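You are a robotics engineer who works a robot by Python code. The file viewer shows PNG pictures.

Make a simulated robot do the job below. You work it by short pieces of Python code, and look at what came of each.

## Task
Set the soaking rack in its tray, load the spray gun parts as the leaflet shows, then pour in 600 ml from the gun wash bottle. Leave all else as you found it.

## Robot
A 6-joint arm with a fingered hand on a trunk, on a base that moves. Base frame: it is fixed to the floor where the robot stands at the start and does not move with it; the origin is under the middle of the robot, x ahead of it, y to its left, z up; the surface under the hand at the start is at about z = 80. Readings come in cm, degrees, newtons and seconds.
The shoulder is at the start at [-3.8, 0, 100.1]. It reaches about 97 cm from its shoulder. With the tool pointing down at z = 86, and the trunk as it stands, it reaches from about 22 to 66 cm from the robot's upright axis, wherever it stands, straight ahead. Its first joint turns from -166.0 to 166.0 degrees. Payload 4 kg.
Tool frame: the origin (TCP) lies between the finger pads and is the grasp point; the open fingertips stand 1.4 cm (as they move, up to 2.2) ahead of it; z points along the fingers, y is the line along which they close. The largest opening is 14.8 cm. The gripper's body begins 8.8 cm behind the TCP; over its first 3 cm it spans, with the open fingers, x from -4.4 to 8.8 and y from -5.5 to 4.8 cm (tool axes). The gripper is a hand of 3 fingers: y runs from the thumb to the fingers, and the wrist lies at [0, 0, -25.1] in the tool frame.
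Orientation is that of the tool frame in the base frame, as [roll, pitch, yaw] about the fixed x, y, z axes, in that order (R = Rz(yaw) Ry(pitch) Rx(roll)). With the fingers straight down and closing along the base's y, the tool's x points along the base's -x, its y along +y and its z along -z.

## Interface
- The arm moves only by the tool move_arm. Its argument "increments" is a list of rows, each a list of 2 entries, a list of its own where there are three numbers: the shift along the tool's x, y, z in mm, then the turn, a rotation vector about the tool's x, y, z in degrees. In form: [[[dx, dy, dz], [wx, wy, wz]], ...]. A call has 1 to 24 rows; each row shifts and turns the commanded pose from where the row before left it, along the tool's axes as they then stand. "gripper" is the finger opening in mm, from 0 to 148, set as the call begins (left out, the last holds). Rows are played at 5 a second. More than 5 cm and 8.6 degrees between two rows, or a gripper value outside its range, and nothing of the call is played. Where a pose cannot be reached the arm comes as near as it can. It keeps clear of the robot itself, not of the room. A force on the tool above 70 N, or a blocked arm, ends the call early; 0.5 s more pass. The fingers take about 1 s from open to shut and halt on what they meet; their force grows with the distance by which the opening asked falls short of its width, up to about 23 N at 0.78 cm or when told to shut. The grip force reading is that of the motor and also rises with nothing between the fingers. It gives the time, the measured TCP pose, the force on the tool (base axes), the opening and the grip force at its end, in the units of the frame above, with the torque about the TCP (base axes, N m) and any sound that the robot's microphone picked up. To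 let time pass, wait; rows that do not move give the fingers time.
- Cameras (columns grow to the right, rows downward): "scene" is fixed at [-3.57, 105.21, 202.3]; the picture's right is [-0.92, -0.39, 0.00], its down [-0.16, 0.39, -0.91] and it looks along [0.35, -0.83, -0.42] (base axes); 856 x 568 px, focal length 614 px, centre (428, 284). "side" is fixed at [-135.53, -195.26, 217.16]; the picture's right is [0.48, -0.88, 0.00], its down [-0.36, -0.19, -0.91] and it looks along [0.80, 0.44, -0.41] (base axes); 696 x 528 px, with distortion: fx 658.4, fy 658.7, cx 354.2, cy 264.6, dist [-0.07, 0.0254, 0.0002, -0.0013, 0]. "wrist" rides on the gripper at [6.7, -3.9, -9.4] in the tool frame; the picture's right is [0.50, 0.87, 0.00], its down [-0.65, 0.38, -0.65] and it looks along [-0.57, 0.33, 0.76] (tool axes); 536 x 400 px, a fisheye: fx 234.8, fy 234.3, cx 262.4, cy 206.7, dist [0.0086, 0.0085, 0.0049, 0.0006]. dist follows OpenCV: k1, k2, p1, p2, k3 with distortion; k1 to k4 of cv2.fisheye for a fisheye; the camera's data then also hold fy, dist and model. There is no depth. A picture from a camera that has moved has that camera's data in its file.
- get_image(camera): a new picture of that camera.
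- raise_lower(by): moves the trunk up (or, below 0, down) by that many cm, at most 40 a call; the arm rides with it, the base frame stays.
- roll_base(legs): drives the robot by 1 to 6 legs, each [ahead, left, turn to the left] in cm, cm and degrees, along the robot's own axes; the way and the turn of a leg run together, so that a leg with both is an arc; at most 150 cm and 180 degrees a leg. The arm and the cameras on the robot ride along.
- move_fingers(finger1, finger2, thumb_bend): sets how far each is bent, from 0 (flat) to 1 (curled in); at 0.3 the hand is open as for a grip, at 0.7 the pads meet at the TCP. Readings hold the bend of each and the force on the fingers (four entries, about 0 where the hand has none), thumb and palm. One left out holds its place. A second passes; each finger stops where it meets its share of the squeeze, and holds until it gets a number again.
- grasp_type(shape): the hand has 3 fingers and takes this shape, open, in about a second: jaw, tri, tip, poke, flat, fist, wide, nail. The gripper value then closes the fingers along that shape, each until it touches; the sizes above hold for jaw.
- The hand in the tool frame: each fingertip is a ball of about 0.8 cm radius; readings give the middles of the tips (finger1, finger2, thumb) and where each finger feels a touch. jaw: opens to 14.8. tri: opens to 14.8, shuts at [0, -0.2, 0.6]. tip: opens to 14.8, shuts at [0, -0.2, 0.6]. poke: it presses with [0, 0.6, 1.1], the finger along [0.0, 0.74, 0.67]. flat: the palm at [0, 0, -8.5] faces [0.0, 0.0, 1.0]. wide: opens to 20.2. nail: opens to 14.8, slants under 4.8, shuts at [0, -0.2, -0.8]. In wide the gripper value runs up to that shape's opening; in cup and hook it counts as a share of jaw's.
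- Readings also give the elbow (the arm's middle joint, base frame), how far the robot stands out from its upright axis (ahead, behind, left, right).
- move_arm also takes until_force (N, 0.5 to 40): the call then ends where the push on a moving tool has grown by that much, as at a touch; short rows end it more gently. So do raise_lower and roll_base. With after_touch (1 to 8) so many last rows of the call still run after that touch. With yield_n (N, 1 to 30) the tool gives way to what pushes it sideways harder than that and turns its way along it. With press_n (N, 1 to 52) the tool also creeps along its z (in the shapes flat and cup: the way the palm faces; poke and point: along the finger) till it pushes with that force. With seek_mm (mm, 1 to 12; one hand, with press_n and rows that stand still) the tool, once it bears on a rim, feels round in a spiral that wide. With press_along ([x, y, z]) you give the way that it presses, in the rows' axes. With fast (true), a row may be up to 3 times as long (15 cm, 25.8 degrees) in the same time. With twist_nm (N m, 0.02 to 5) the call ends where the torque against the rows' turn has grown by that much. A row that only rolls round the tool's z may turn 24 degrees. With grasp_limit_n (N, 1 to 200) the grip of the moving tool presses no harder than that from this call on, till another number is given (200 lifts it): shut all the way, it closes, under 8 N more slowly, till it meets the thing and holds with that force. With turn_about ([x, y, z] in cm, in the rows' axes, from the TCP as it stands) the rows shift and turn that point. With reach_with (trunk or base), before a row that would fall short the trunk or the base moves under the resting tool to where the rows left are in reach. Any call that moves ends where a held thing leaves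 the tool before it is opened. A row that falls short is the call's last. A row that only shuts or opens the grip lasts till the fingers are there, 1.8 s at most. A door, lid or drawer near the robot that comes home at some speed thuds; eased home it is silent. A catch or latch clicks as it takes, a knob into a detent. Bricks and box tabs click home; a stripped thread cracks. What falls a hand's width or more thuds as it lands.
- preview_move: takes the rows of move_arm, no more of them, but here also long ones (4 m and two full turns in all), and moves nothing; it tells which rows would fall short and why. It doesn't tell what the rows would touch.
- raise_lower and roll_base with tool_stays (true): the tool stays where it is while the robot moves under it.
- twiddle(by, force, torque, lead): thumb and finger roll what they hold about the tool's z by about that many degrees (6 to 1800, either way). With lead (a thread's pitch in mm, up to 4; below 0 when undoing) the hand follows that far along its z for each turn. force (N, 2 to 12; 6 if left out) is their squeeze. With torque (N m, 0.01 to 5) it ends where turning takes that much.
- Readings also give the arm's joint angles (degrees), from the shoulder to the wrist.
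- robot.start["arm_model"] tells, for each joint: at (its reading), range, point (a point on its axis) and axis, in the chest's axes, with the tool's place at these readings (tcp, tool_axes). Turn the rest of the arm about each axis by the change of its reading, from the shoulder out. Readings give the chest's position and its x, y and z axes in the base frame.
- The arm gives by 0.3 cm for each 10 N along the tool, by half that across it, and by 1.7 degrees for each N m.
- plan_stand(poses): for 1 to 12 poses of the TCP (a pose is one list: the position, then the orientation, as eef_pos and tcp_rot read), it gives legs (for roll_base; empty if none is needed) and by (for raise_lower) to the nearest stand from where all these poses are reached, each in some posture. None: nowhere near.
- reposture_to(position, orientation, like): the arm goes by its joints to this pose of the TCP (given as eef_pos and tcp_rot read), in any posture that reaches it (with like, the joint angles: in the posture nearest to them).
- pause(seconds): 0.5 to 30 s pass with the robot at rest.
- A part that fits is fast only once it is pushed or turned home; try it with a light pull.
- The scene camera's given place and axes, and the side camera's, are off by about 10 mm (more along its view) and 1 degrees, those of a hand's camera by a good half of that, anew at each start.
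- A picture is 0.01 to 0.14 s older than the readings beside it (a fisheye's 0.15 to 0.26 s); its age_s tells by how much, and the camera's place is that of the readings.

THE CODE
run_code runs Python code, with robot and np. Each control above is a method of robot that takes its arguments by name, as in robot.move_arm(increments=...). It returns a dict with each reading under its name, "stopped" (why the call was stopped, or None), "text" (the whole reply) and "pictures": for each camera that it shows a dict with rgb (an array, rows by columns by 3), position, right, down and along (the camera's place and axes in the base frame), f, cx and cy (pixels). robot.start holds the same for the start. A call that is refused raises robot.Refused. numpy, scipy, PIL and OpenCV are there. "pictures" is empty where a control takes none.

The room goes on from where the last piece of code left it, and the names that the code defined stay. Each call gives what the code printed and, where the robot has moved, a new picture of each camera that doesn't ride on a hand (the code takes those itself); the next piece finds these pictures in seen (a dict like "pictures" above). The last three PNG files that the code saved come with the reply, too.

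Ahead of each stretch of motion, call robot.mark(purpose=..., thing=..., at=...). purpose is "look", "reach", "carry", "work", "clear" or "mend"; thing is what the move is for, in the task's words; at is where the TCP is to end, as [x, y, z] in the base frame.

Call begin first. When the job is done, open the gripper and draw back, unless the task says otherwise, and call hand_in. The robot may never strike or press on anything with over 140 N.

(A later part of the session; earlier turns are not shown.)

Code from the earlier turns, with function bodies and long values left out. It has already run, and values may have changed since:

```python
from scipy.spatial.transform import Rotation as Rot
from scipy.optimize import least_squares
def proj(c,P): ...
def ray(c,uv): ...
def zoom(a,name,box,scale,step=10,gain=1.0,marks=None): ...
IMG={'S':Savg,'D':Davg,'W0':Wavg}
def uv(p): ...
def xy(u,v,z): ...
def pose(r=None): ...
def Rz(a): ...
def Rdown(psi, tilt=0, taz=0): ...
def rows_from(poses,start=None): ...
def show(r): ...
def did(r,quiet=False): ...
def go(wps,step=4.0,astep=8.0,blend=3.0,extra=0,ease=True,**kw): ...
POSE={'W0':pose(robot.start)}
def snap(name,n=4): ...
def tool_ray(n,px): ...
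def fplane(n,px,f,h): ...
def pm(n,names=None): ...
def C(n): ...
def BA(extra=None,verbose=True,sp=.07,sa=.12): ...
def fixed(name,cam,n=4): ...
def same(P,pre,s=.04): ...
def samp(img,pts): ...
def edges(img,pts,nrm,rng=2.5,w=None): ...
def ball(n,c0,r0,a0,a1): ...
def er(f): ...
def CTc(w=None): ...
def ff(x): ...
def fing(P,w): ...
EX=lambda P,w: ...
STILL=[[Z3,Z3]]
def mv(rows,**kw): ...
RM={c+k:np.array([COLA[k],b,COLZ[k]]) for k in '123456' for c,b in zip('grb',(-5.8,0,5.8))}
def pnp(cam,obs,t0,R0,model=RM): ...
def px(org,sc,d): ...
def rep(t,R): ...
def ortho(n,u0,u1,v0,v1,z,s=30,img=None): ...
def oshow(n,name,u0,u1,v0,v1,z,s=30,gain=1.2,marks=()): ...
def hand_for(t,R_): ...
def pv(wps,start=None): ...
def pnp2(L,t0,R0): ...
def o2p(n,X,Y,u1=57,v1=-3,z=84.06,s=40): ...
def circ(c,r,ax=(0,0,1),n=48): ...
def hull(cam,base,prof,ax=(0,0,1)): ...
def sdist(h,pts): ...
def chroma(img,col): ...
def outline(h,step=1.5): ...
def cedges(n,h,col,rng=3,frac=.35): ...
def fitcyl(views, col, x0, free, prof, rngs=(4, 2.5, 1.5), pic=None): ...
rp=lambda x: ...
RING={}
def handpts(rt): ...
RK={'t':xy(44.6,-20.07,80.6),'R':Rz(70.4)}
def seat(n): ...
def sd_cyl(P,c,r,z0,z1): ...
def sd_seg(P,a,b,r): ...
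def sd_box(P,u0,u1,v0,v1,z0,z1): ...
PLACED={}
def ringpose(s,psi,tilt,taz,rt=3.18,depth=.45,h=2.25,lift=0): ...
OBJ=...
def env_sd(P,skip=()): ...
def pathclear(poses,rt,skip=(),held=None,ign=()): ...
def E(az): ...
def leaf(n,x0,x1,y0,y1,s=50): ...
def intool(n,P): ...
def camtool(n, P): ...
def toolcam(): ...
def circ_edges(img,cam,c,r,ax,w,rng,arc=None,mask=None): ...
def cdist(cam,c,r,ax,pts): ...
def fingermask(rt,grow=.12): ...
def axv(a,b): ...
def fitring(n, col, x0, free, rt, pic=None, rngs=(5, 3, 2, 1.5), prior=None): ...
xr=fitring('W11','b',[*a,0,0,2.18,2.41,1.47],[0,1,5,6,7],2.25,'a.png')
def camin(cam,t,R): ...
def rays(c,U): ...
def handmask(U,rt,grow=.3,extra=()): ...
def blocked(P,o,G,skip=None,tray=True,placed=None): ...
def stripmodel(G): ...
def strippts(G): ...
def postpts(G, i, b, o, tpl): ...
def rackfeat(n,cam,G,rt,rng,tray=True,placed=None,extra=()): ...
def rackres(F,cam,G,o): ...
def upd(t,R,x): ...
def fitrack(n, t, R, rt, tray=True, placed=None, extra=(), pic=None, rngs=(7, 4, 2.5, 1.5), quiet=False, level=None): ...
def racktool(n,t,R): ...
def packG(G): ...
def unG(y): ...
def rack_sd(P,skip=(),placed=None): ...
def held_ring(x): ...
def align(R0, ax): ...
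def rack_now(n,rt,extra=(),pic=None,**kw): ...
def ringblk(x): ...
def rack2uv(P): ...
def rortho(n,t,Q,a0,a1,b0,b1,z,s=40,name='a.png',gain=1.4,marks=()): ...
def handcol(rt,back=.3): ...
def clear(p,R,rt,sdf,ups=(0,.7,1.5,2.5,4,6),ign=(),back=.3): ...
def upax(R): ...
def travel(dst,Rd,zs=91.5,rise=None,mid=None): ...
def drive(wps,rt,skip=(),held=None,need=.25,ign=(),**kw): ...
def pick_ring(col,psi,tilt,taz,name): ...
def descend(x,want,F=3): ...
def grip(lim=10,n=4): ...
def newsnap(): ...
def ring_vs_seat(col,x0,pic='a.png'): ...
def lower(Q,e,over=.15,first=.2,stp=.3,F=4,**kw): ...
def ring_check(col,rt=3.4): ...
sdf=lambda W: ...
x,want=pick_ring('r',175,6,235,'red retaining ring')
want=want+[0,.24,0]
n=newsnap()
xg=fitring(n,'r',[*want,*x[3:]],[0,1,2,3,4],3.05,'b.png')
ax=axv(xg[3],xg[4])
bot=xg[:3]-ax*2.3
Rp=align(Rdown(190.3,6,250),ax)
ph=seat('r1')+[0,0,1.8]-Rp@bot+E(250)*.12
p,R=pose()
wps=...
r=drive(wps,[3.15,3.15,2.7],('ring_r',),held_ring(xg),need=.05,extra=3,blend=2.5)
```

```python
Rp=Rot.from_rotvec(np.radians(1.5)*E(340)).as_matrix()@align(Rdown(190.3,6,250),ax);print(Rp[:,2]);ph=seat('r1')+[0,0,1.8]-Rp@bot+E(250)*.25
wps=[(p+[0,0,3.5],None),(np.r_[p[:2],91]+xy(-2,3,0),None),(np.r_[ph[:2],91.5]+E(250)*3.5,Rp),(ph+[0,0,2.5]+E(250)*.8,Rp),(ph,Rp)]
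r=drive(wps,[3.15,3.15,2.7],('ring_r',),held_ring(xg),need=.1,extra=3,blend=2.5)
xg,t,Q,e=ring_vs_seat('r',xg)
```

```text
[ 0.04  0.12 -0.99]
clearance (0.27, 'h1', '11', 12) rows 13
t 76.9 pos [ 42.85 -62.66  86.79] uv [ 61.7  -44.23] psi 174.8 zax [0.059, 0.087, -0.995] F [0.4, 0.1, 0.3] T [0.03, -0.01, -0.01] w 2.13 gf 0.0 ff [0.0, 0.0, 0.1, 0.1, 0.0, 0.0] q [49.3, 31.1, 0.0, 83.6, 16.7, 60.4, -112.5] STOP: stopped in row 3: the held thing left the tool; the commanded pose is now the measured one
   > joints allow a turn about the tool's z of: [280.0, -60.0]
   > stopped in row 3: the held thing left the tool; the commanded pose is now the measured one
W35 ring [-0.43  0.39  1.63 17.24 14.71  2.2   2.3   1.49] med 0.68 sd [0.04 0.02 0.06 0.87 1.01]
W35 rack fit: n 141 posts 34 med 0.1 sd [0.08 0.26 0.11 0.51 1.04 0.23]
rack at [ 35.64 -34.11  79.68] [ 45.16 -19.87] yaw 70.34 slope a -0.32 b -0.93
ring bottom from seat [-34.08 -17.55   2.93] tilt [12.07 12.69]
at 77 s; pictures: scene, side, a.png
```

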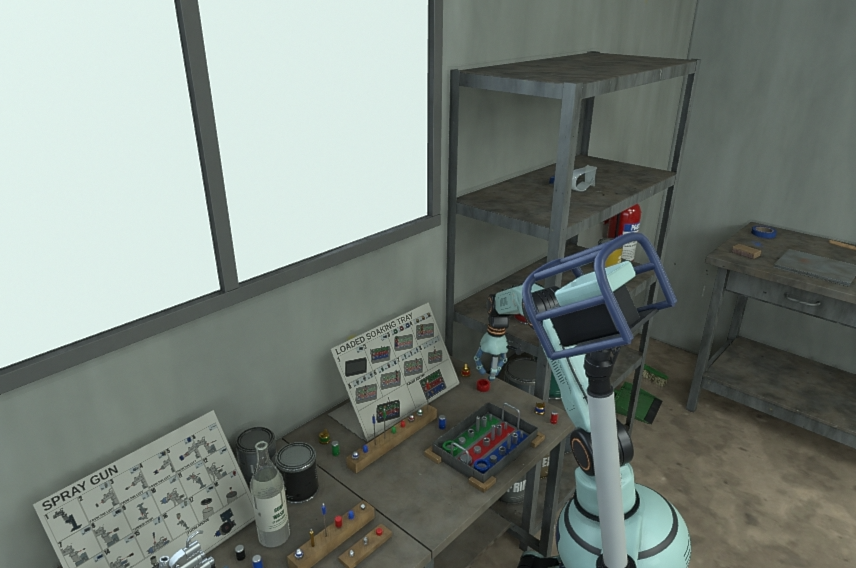

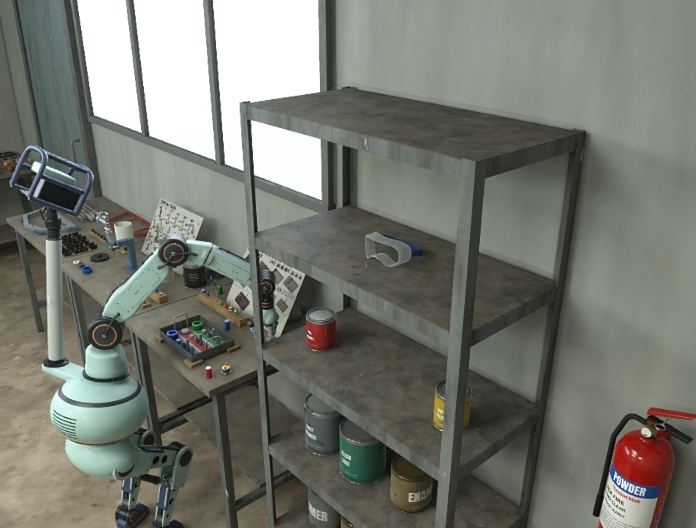

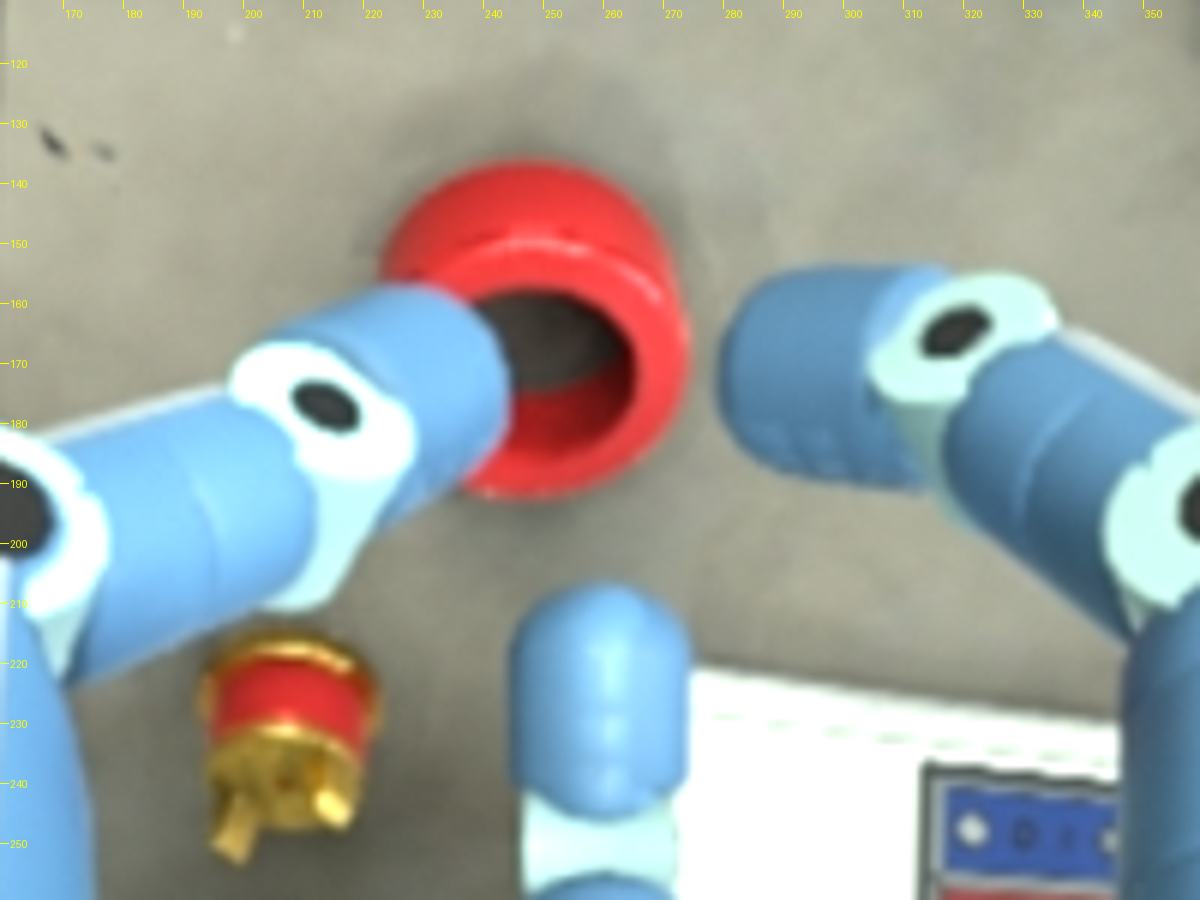

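```python
n='W35';p,R=POSE[n]
x=fitring(n,'r',[-1.2,-.3,4.3,*upax(R),*xr[5:]],[0,1,2],[2.5,2.5,2.2],'b.png',rngs=(10,8,5,3,2,1.5));top=p+R@x[:3];print(top,uv(top))
sdf=lambda W:rack_sd(W,('r1',))
def leanabout(p,R,piv,deg,az):
    M=Rot.from_rotvec(np.radians(deg)*E(az+90)).as_matrix();return piv+M@(p-piv),M@R
for gt in (3,4.5):
  for rt_ in (0,3,5,7):
    o=[]
    for lift in (.5,.7):
        p_,R_=ringpose(seat('r1'),190.3,gt,250,rt=3.0,depth=.62,h=2.3,lift=lift);p_,R_=leanabout(p_,R_,seat('r1')+[0,0,lift],rt_,250)
        o.append((clear(p_,R_,3.0,sdf,ups=(0,1,2,3.5,5,6),ign=('plate',)),clear(p_,R_,3.25,sdf,ups=(0,),ign=('plate',))[:2]))
    print(gt,rt_,o)
```

```text
W35 ring [-2.21  0.01  5.58  0.1   6.    2.2   2.3   1.49] med 0.1 sd [0.02 0.02 0.05]
[ 44.99 -63.44  81.24] [ 63.98 -44.23  81.24]
3 0 [((-0.24, 'h1', '11'), (-0.23, 'h1')), ((-0.24, 'h1', '11'), (-0.23, 'h1'))]
3 3 [((-0.06, 'h1', '11'), (-0.17, 'r2')), ((-0.06, 'h1', '11'), (-0.1, 'r2'))]
3 5 [((-0.06, 'r2', 'tback'), (-0.23, 'r2')), ((0.06, 'r2', 'tback'), (-0.19, 'r2'))]
3 7 [((-0.19, 'r2', 'tback'), (-0.35, 'r2')), ((-0.04, 'r2', 'tback'), (-0.25, 'r2'))]
4.5 0 [((-0.19, 'h1', '11'), (-0.18, 'h1')), ((-0.19, 'h1', '11'), (-0.18, 'h1'))]
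4.5 3 [((-0.02, 'r2', 'tback'), (-0.18, 'r2')), ((-0.01, 'h1', '11'), (-0.14, 'r2'))]
4.5 5 [((-0.14, 'r2', 'tback'), (-0.32, 'r2')), ((-0.0, 'r2', 'tback'), (-0.2, 'r2'))]
4.5 7 [((-0.25, 'r2', 'tback'), (-0.46, 'r2')), ((-0.13, 'r2', 'tback'), (-0.3, 'r2'))]
at 77 s; pictures: b.png
```

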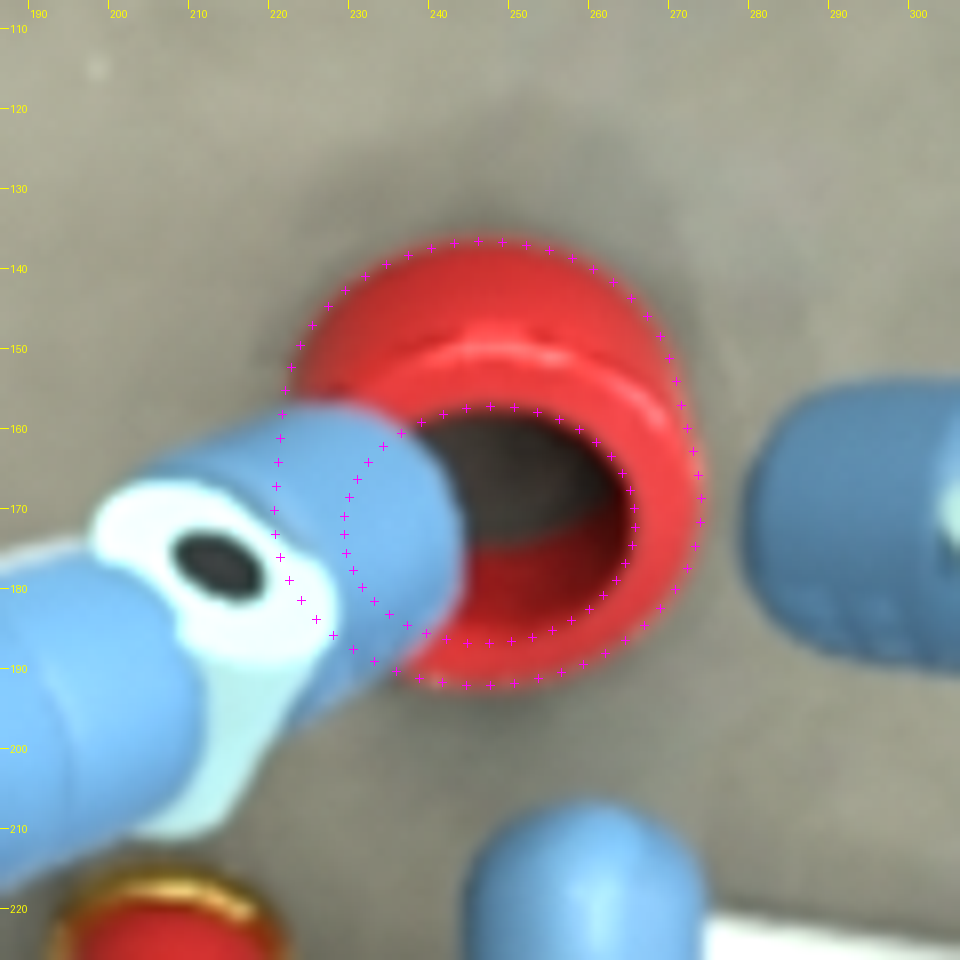

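```python
fixed('S4','scene')
x0=fitcyl(['S4'],'r',[44.8,-63.4,79.95,2.22,2.21],[0,1],rp,rngs=(2,2,2,1.5),pic='a.png');RING['r'][:2]=x0[:2];OBJ['ring_r']=(x0[:2],2.25,82.4)
base=np.r_[x0[:2],80.1];pg,Rg=ringpose(base,175,3.5,235,rt=3.0,depth=.65,h=2.3);want=Rg.T@(base+[0,0,2.3]-pg)
robot.mark(purpose='mend',thing='red retaining ring',at=pg.round(1).tolist())
r=drive([(pg+[0,0,2.7],Rg)],3.95,gripper=58,extra=3,step=2)
n=newsnap();p,R=pose();x=fitring(n,'r',[*camtool(n,base+[0,0,2.3]),*upax(R),*xr[5:]],[0,1,2],3.95,'b.png',rngs=(8,5,3,2,1.5));print(p+R@x[:3],want)
```

```text
fit [ 44.78 -62.19  79.95   2.22   2.21] [ 63.35 -43.12] med 0.1
clearance (1.15, 'ring_r', 'ttip', 2) rows 3
t 78.3 pos [ 44.66 -62.09  84.88] uv [ 63.2  -43.07] psi 175.0 zax [0.037, 0.05, -0.998] F [-0.3, 0.5, 0.1] T [-0.02, -0.02, -0.04] w 5.65 gf 0.0 ff [0.0, 0.0, 0.0, 0.0, 0.0, 0.0] q [46.3, 33.3, 0.0, 82.1, 13.8, 58.0, -108.3] STOP: None
   > mean force: [0.01, 0.09, -0.07]
   > joints allow a turn about the tool's z of: [280.0, -60.0]
W36 ring [-0.12 -0.3   2.36 -0.1   3.6   2.2   2.3   1.49] med 0.1 sd [0.01 0.01 0.02]
[ 44.67 -62.29  82.51] [ 0.    0.05 -0.14]
at 78 s; pictures: scene, side, a.png, b.png
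```

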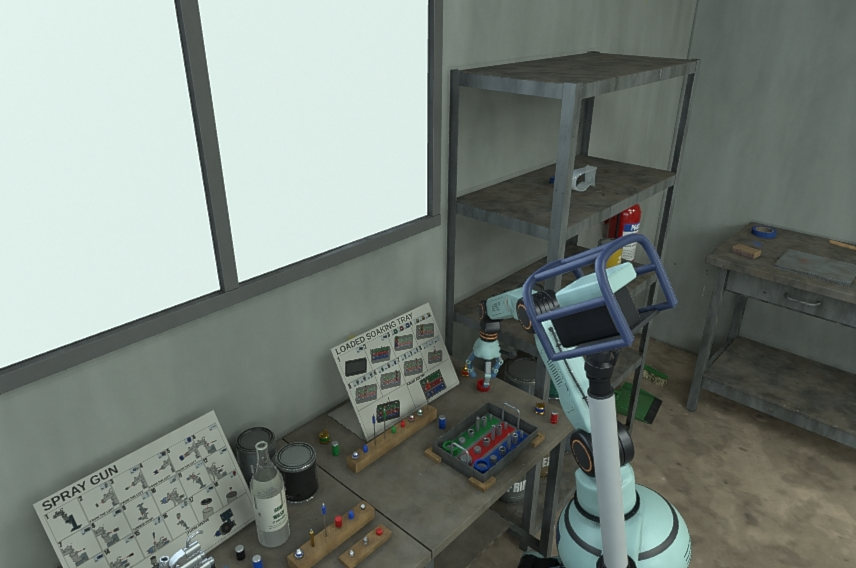

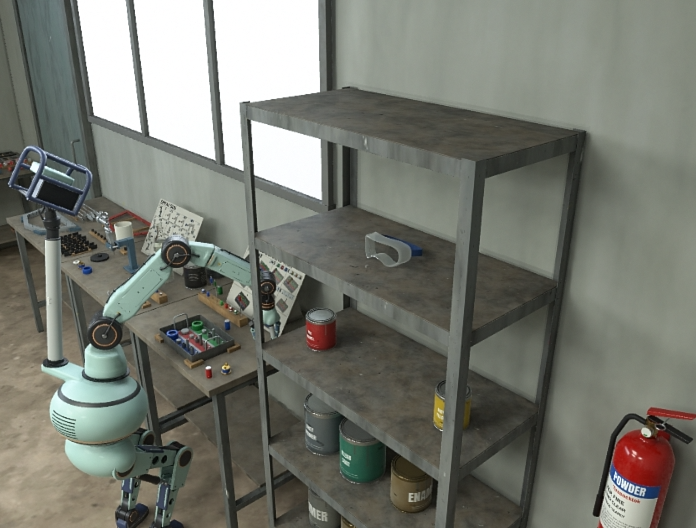

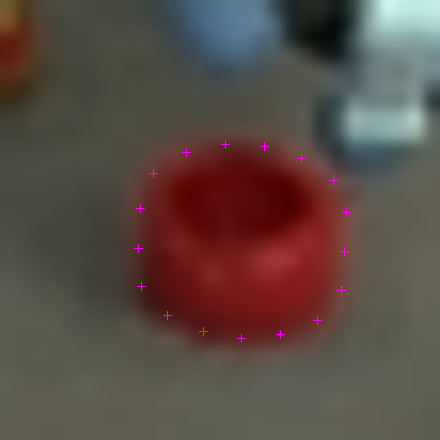

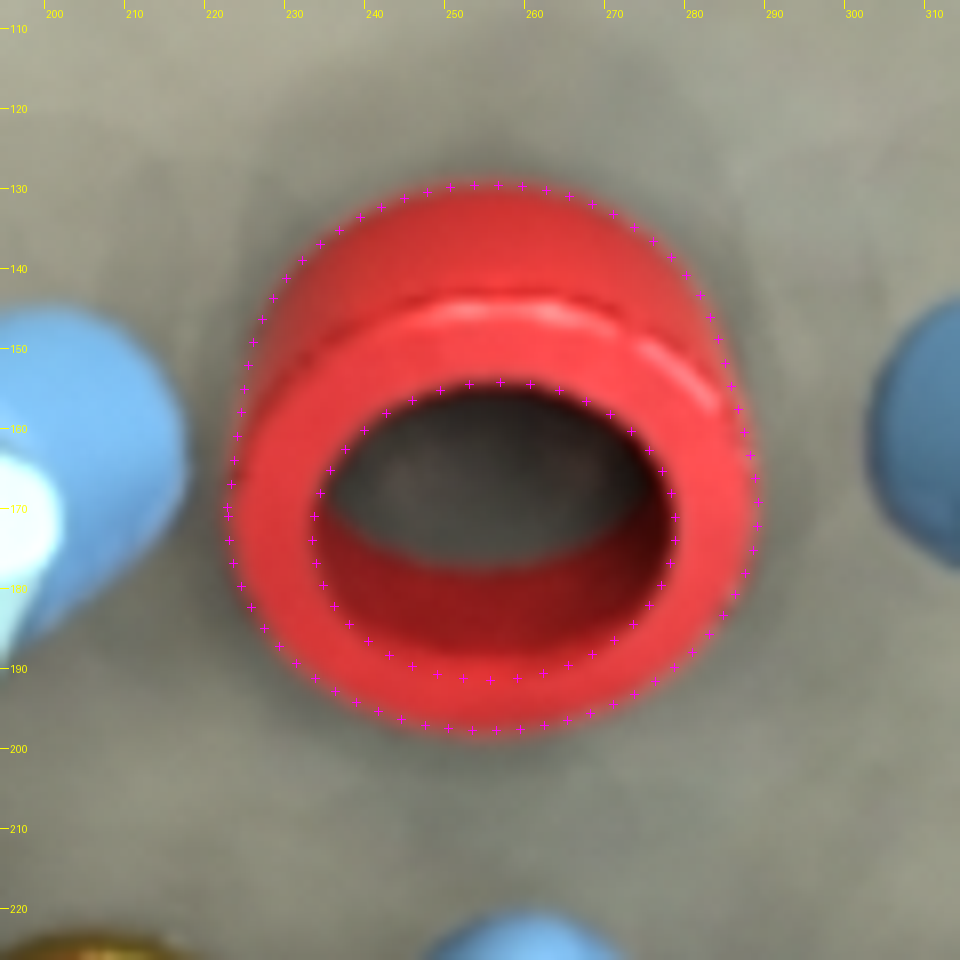

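```python
r=descend(x,want);r=grip(11)
n=newsnap();xg=fitring(n,'r',[*want,*x[3:]],[0,1,2,3,4],3.05)
```

```text
t 79.8 pos [ 44.6  -62.34  82.33] uv [ 63.23 -43.33] psi 175.0 zax [0.037, 0.05, -0.998] F [-0.3, 0.5, -0.8] T [0.0, 0.0, -0.01] w 5.65 gf 0.1 ff [0.0, 0.0, 0.1, 0.0, 0.0, 0.0] q [46.1, 35.5, 0.0, 82.8, 14.3, 55.3, -108.9] STOP: None
   > joints allow a turn about the tool's z of: [280.0, -60.0]
t 81.5 pos [ 44.59 -62.33  82.35] uv [ 63.22 -43.32] psi 175.0 zax [0.037, 0.05, -0.998] F [-0.5, -0.3, -0.3] T [-0.02, 0.01, 0.0] w 4.18 gf 10.8 ff [9.3, 10.2, 0.0, 0.0, 9.3, 0.0] q [46.1, 35.4, 0.0, 82.8, 14.3, 55.2, -108.9] STOP: None
   > mean force: [-0.14, 0.26, 0.3]
   > touch: [[2.01, 1.3, 0.47], [-1.95, 1.01, 0.47], [0.1, -2.25, 0.66]]
   > joints allow a turn about the tool's z of: [280.0, -60.0]
[[2.46, 1.39, 0.65], [-2.35, 1.25, 0.68], [0.0, -2.78, 0.49]]
W37 ring [ 0.16 -0.12 -0.25  0.24  2.6   2.2   2.3   1.49] med 0.1 sd [0.01 0.01 0.02 0.25 0.27]
at 82 s; pictures: scene, side
```

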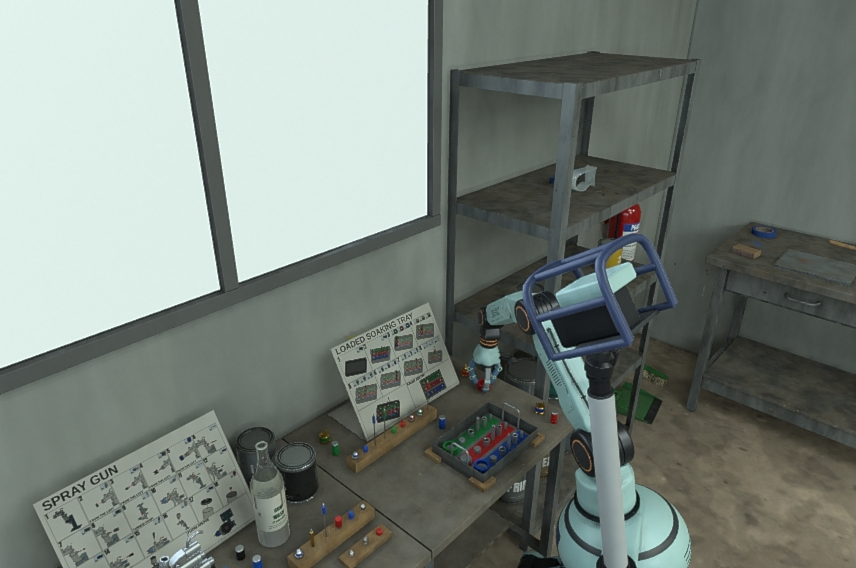

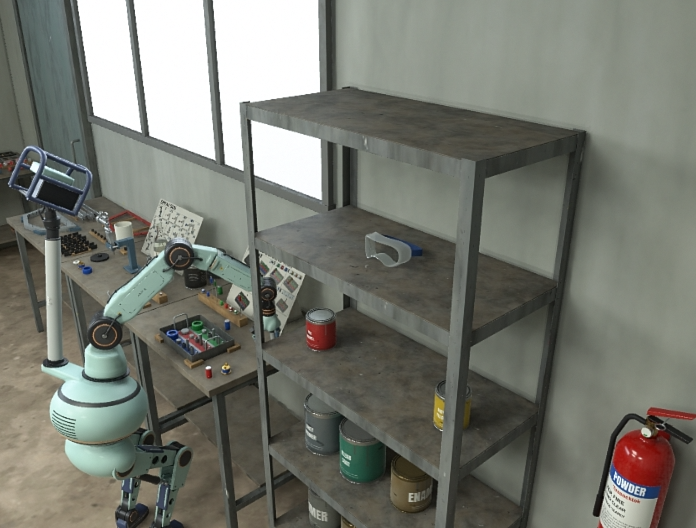

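```python
ax=axv(xg[3],xg[4]);bot=xg[:3]-ax*2.3;RT=[3.08,2.9,3.03]
best=[]
for lean in (3,4,5,6,7):
    o=[]
    for psi_ in np.arange(184,197,1.):
        R_=Rot.from_rotvec(np.radians(lean)*E(340)).as_matrix()@align(Rdown(psi_,3,250),ax);p_=seat('r1')+[0,0,.75]-R_@bot
        o.append((clear(p_,R_,RT,sdf,ups=(0,.5,1),ign=('plate',)),psi_))
    print(lean,max(o));best.append((max(o),lean))
(c_,psi_),lean=best[2]
Rp=Rot.from_rotvec(np.radians(lean)*E(340)).as_matrix()@align(Rdown(psi_,3,250),ax);ph=seat('r1')+[0,0,1.9]-Rp@bot+E(250)*.3
robot.mark(purpose='carry',thing='red retaining ring',at=(ph-[0,0,1.3]).round(1).tolist())
p,R=pose()
wps=[(p+[0,0,3.5],None),(np.r_[p[:2],91]+xy(-2,3,0),None),(np.r_[ph[:2],91.5]+E(250)*3.5,Rp),(ph+[0,0,2.5]+E(250)*.8,Rp),(ph,Rp)]
r=drive(wps,RT,('ring_r',),held_ring(xg),need=.1,extra=3,blend=2.5,step=3.6)
if not r['stopped']: xg,t,Q,e=ring_vs_seat('r',xg)
```

```text
3 ((-0.25, 'h1', '11'), np.float64(191.0))
4 ((-0.19, 'h1', '11'), np.float64(191.0))
5 ((-0.13, 'h1', '11'), np.float64(191.0))
6 ((-0.07, 'h1', '11'), np.float64(191.0))
7 ((-0.0, 'h1', '11'), np.float64(191.0))
clearance (0.15, 'h1', '11', 14) rows 15
t 85.2 pos [ 38.15 -25.48  84.44] uv [ 44.56 -10.9 ] psi 190.6 zax [0.046, 0.122, -0.991] F [-0.3, 0.3, 0.4] T [-0.01, 0.02, -0.04] w 4.16 gf 11.1 ff [9.8, 9.5, 0.0, 0.0, 9.5, 0.0] q [10.6, 2.9, 0.0, 131.1, 16.7, 34.7, -95.0] STOP: None
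   > mean force: [0.16, 0.13, -0.28]
   > touch: [[2.04, 1.19, 0.67], [-1.95, 0.99, 0.63], [0.06, -2.32, 0.67]]
   > joints allow a turn about the tool's z of: [260.0, -70.0]
W38 ring [ 0.16 -0.12 -0.25  0.53  2.28  2.2   2.3   1.49] med 0.19 sd [0.01 0.01 0.02 0.31 0.33]
W38 rack fit: n 250 posts 99 med 0.1 sd [0.01 0.01 0.02 0.2  0.16 0.1 ]
rack at [ 35.03 -34.    80.74] [ 44.55 -19.97] yaw 70.36 slope a 0.02 b -0.09
ring bottom from seat [-0.4   0.05  1.64] tilt [-5.19  0.6 ]
at 85 s; pictures: scene, side, a.png
```

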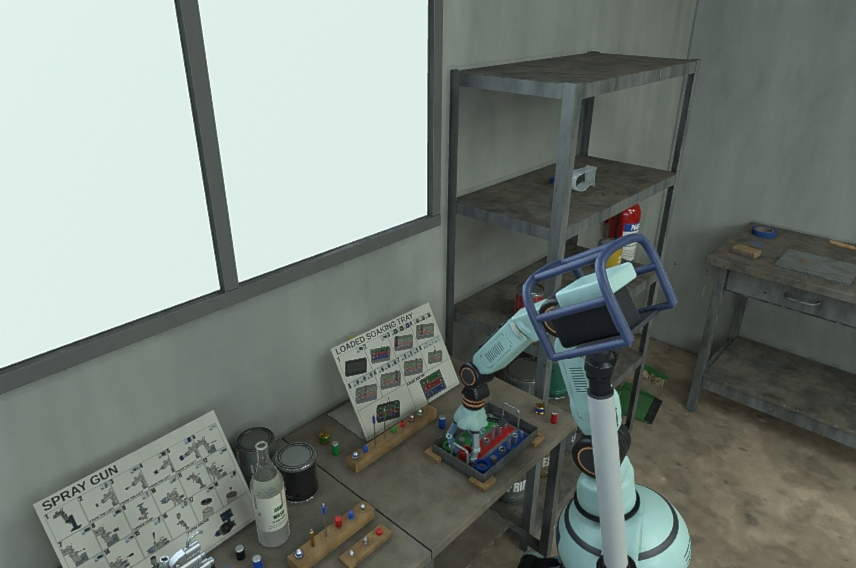

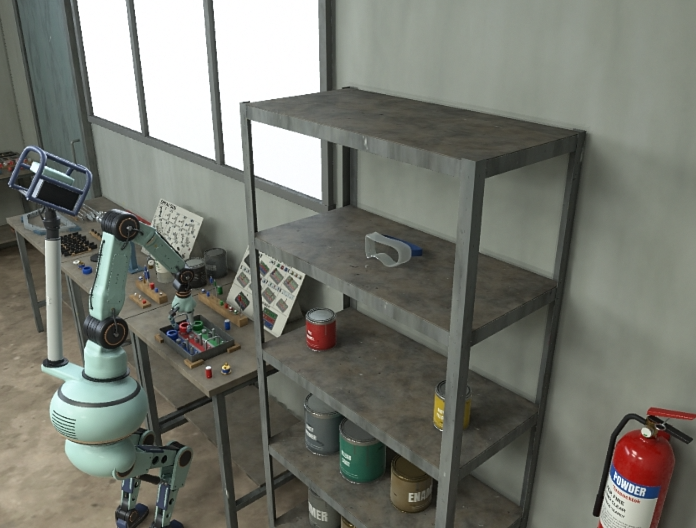

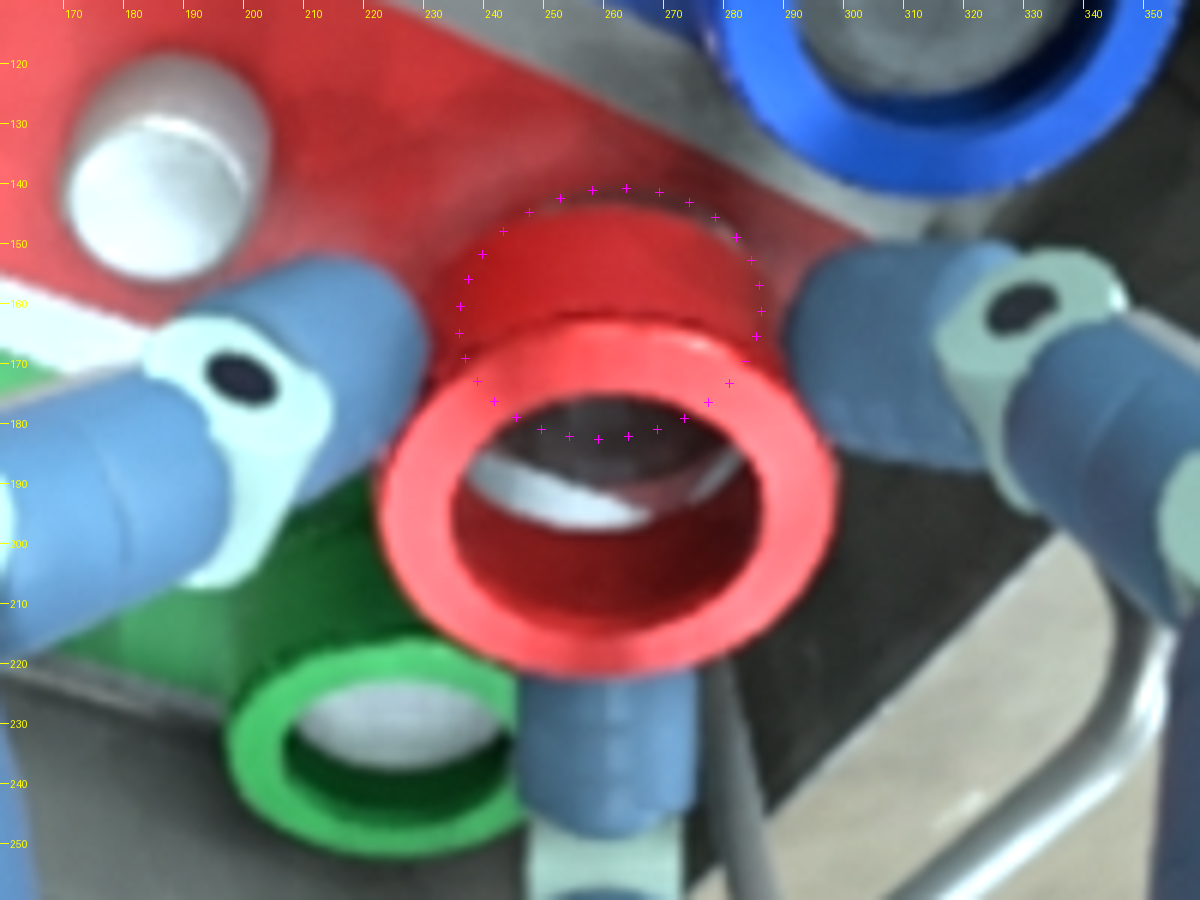

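```python
r=lower(Q,e-[-.03,0,0],over=-.5,first=.3,stp=.25,F=5)
xg2,t,Q,e=ring_vs_seat('r',xg)
```

```text
t 86.8 pos [ 38.37 -25.29  83.29] uv [ 44.71 -10.64] psi 190.6 zax [0.045, 0.123, -0.991] F [-1.1, -0.8, 0.2] T [0.01, 0.01, -0.01] w 4.16 gf 11.2 ff [10.0, 9.7, 0.0, 0.0, 9.3, 0.1] q [9.9, 4.5, 0.0, 131.3, 17.2, 32.9, -95.0] STOP: None
   > touch: [[1.98, 1.23, 0.6], [-1.91, 0.93, 0.53], [0.08, -2.34, 0.57]]
   > joints allow a turn about the tool's z of: [260.0, -70.0]
went down 1.15 of 1.64
W39 ring [ 0.12 -0.1  -0.16  1.99  1.65  2.2   2.3   1.49] med 0.1 sd [0.02 0.01 0.03 0.51 0.44]
W39 rack fit: n 224 posts 86 med 0.1 sd [0.01 0.01 0.02 0.2  0.14 0.1 ]
rack at [ 35.07 -34.17  80.56] [ 44.64 -20.12] yaw 70.27 slope a 0.08 b -0.06
ring bottom from seat [ 0.06 -0.08  0.58] tilt [-5.78  1.98]
at 87 s; pictures: scene, side, a.png
```

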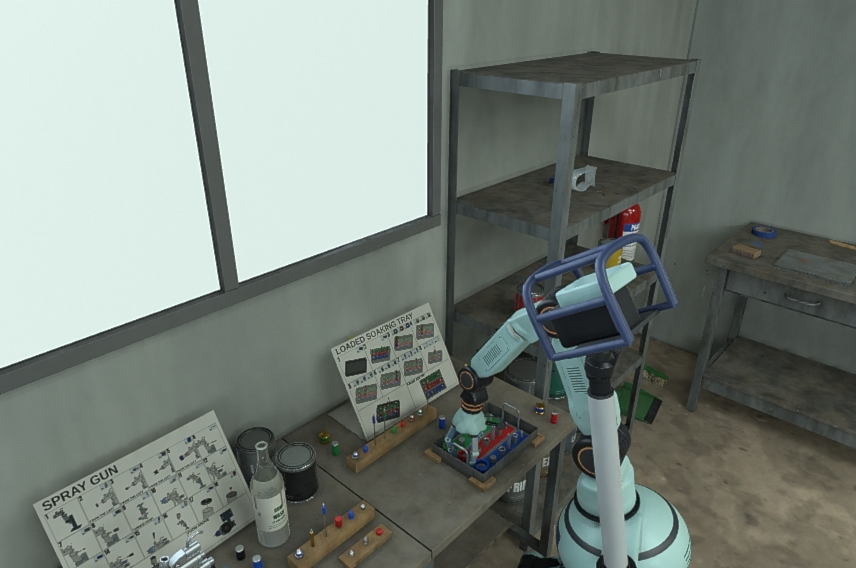

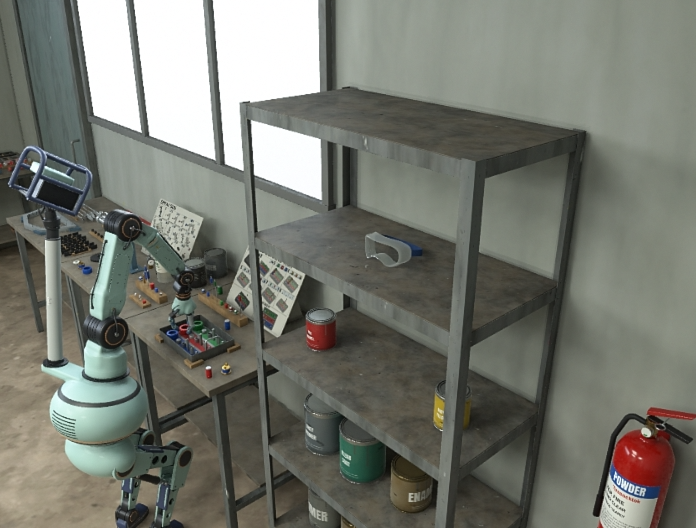

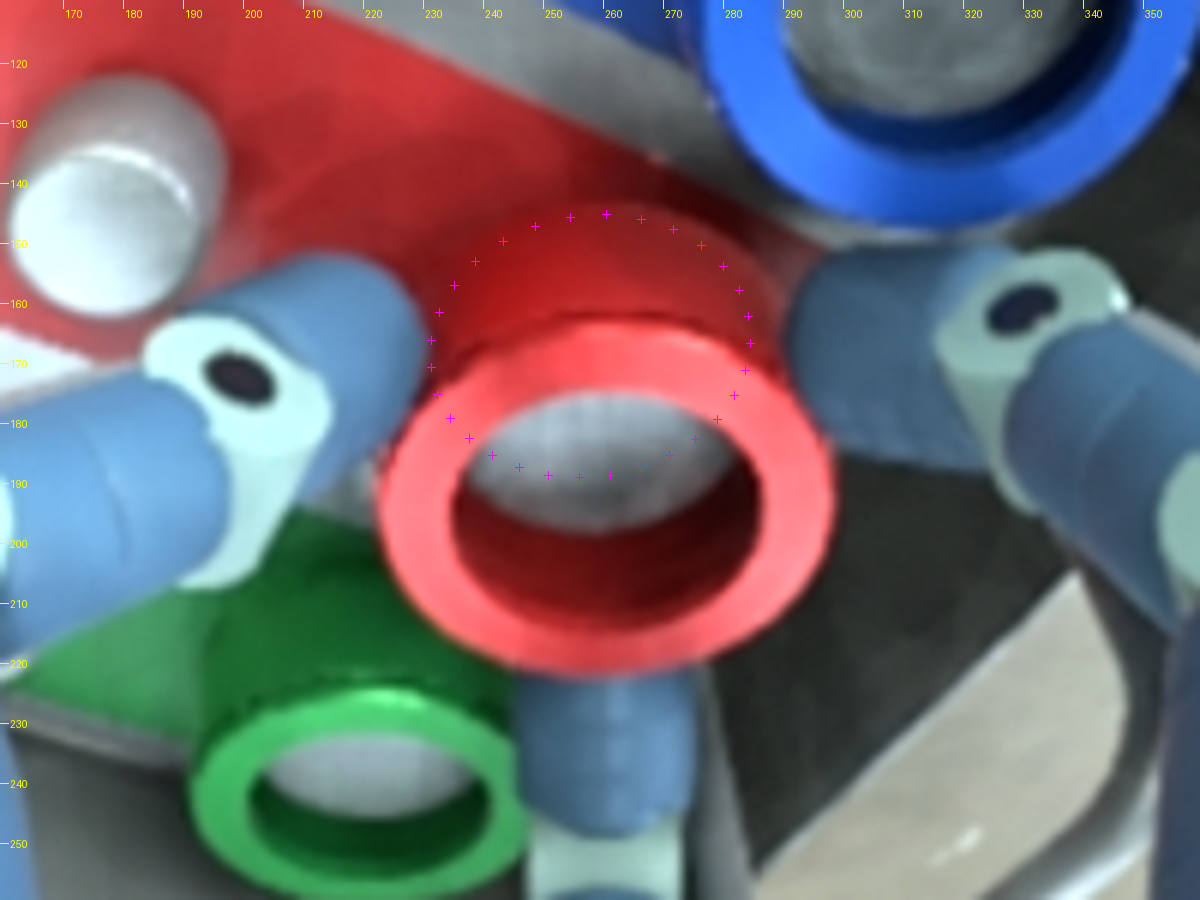

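```python
del OBJ['ring_r']
p,R=pose();robot.mark(purpose='clear',thing='red retaining ring',at=(p+[0,0,6]+E(250)*1.5).round(1).tolist())
r=mv(STILL,gripper=48)
r=go([(p+[0,0,1.2]+E(250)*.15,None),(p+[0,0,6]+E(250)*1.6,Rdown(190,4,250))],step=2,blend=.5,extra=3)
n=newsnap();PLACED['r1']=(2.2,2.3);t,Q=rack_now(n,3.45);up=Q[:,2]
mk=np.concatenate([proj(CTc(),circ(t+Q@(RM[c+'1']*[1,1,0]+[0,0,2.3]),1.49,up,24)) for c in 'rgb'])
zoom(IMG[n],'a.png',(150,40,400,280),5.5,marks=mk,gain=1.2)
```

```text
t 87.8 pos [ 38.39 -25.28  83.3 ] uv [ 44.72 -10.63] psi 190.6 zax [0.046, 0.122, -0.991] F [-0.8, 0.6, 0.0] T [-0.03, -0.05, -0.01] w 4.76 gf 0.0 ff [0.1, 0.0, 0.0, 0.1, 0.0, 0.0] q [9.9, 4.5, 0.0, 131.3, 17.3, 32.8, -95.1] STOP: None
   > mean force: [-0.47, 0.03, -0.21]
   > joints allow a turn about the tool's z of: [260.0, -70.0]
t 89.5 pos [ 37.75 -26.7   89.31] uv [ 44.61 -12.18] psi 190.2 zax [0.022, 0.072, -0.997] F [-0.5, -0.3, 0.2] T [-0.02, -0.02, -0.01] w 4.61 gf 0.1 ff [0.1, 0.1, 0.0, 0.0, 0.0, 0.1] q [10.7, -2.9, 0.0, 127.8, 9.2, 44.0, -87.5] STOP: None
   > mean force: [-0.27, -0.14, -0.28]
   > joints allow a turn about the tool's z of: [260.0, -80.0]
W40 rack fit: n 448 posts 202 med 0.1 sd [0.01 0.01 0.02 0.14 0.17 0.07]
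rack at [ 35.09 -34.11  80.75] [ 44.64 -20.05] yaw 70.09 slope a -0.09 b 0.05
at 90 s; pictures: scene, side, a.png
```

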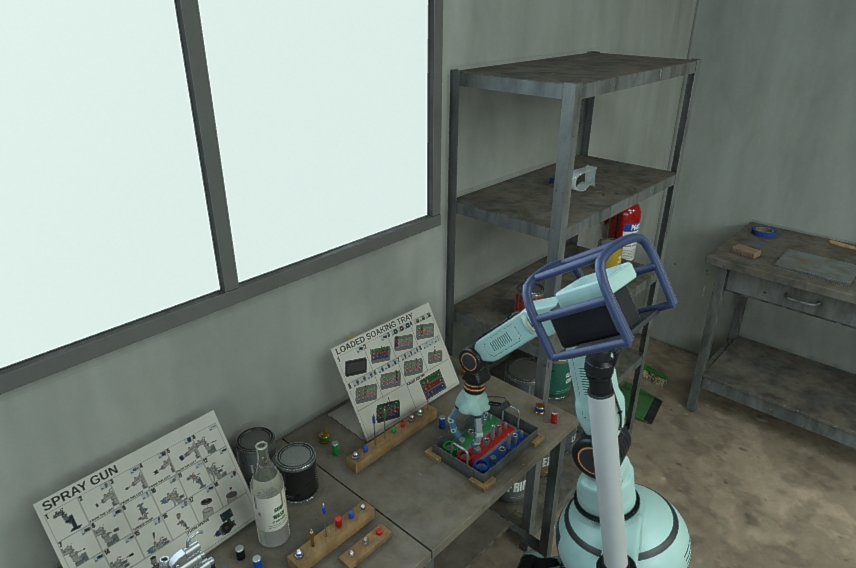

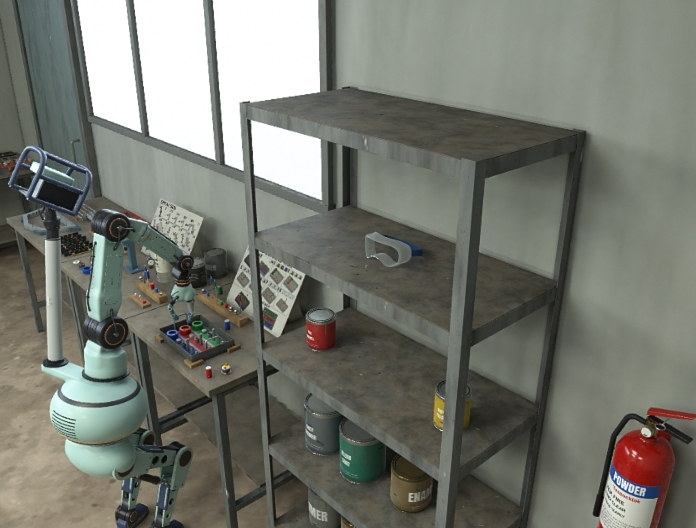

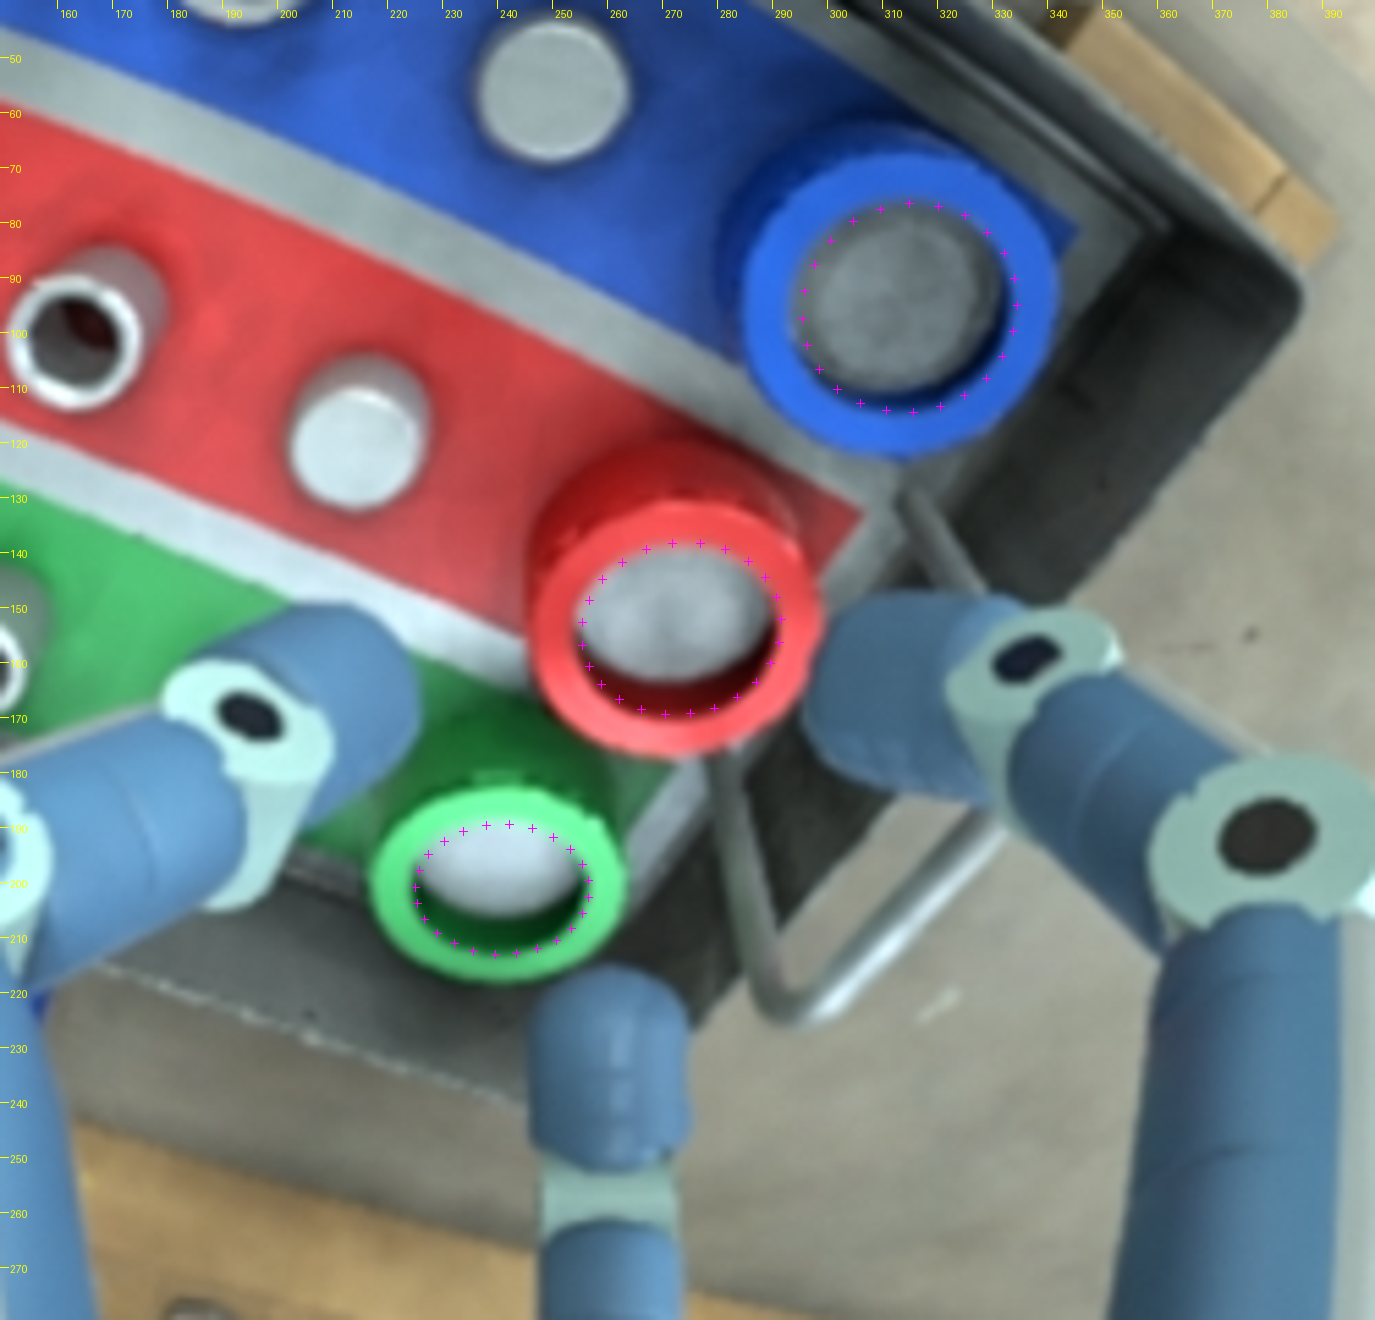

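```python
RK.update(t=np.array([35.04,-34.11,80.72]),R=Rz(70.2))
def frame(ax):
    a=np.cross(ax,[0.6,0.8,0.01]);a/=np.linalg.norm(a);return a,np.cross(ax,a)
def featpts(ft,base,ax,o,dims):
    # ft: ('c',r,z,arc) circle or ('s',r,z0,z1) side lines; r,z may name entries of dims
    g=lambda v:dims[v] if isinstance(v,str) else v
    d=o-base;d=d-ax*(d@ax);L=np.linalg.norm(d);d/=L;l=np.cross(ax,d);r_=g(ft[1]);at=np.arccos(min(r_/L,.99))
    if ft[0]=='c':
        a={'near':np.linspace(-at*.9,at*.9,24),'far':np.linspace(at*1.05,2*np.pi-at*1.05,30),'all':np.linspace(0,2*np.pi,48,endpoint=False)}[ft[3]]
        e=np.outer(np.cos(a),d)+np.outer(np.sin(a),l);return base+ax*g(ft[2])+r_*e,np.cross(ax,e),e
    z=np.tile(np.linspace(g(ft[2]),g(ft[3]),12)[1:-1],2);a=np.repeat([at,-at],10);e=np.outer(np.cos(a),d)+np.outer(np.sin(a),l)
    return base+np.outer(z,ax)+r_*e,np.tile(ax,(len(z),1)),e
def fitpart(n,model,base,tilt,dims,free,rt=None,rngs=(4,2.5,1.5,1.2),pic=None,cam=None,zoomw=45,prior=None,quiet=False):
    # base: the part's foot in the tool frame; tilt: its axis there; free: from x y z a b and the names in dims
    k=cam or CTc();o=k['position'];dims=dict(dims);V=dict(x=base[0],y=base[1],z=base[2],a=tilt[0],b=tilt[1],**dims)
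    def geo(V): return np.array([V['x'],V['y'],V['z']]),axv(V['a'],V['b'])
    for rng in rngs:
        b_,ax=geo(V);F=[]
        for ft,w in model:
            P,T,e=featpts(ft,b_,ax,o,V);U=proj(k,P);t_=proj(k,P+.02*T)-U;t_/=np.linalg.norm(t_,axis=1)[:,None];N=np.c_[t_[:,1],-t_[:,0]]
            N*=np.sign(((proj(k,P+.02*e)-U)*N).sum(1))[:,None]
            E_,g=edges(IMG[n],U,N,rng,w);ok=g>max(4,.3*np.percentile(g,80))
            if rt is not None: ok&=handmask(E_,rt,grow=.1)
            F.append((ft,ok,E_,N))
        def f(y):
            W=dict(V);W.update(zip(free,y));b_,ax=geo(W)
            return np.concatenate([((proj(k,featpts(ft,b_,ax,o,W)[0])-E_)*N).sum(1)[ok] for ft,ok,E_,N in F]+([prior(W)] if prior else []))
        s=least_squares(f,[V[q] for q in free],loss='cauchy',f_scale=max(.35,rng/5),x_scale=[1 if q in 'ab' else .05 for q in free]);V.update(zip(free,s.x))
    b_,ax=geo(V)
    if not quiet: print(n,{q:round(float(V[q]),3) for q in free},'n',len(s.fun),'med',np.median(np.abs(s.fun)).round(2),'sd',(np.sqrt(np.diag(np.linalg.pinv(s.jac.T@s.jac)))*.5).round(2))
    if pic:
        P=np.concatenate([proj(k,featpts(ft,b_,ax,o,V)[0])[::2] for ft,w in model]);c=((P.max(0)+P.min(0))/2).astype(int)
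        zoom(IMG[n],pic,(c[0]-zoomw,c[1]-zoomw,c[0]+zoomw,c[1]+zoomw),400/zoomw,marks=P,gain=1.2)
    return b_,np.array([V['a'],V['b']]),{q:V[q] for q in dims}
k=CTc();zt=5.73
def tpl(q,z): d=ray(k,np.array(q));return k['position']+d*(z-k['position'][2])/d[2]
cz=lambda X,Y:(80+X/12-.5,Y/12-.5)
A,B=tpl(cz(640,163),zt-.15),tpl(cz(610,770),zt-.15);fc=(A+B)/2;print('flange r',np.linalg.norm(A-B)/2,fc)
for h in (1.6,1.9,2.2): A,B=tpl(cz(475,213),zt-h),tpl(cz(440,768),zt-h);print(h,np.linalg.norm(A-B)/2,tpl(cz(440,493),zt-h))
```

```text
flange r 1.8093775025001844 [  3.76 -12.35   5.58]
1.6 1.5315641076997313 [  3.63 -12.65   4.13]
1.9 1.5003977929071841 [  3.7  -12.48   3.83]
2.2 1.4692314781146374 [  3.78 -12.31   3.53]
at 90 s; pictures: none, as the robot has not moved
```

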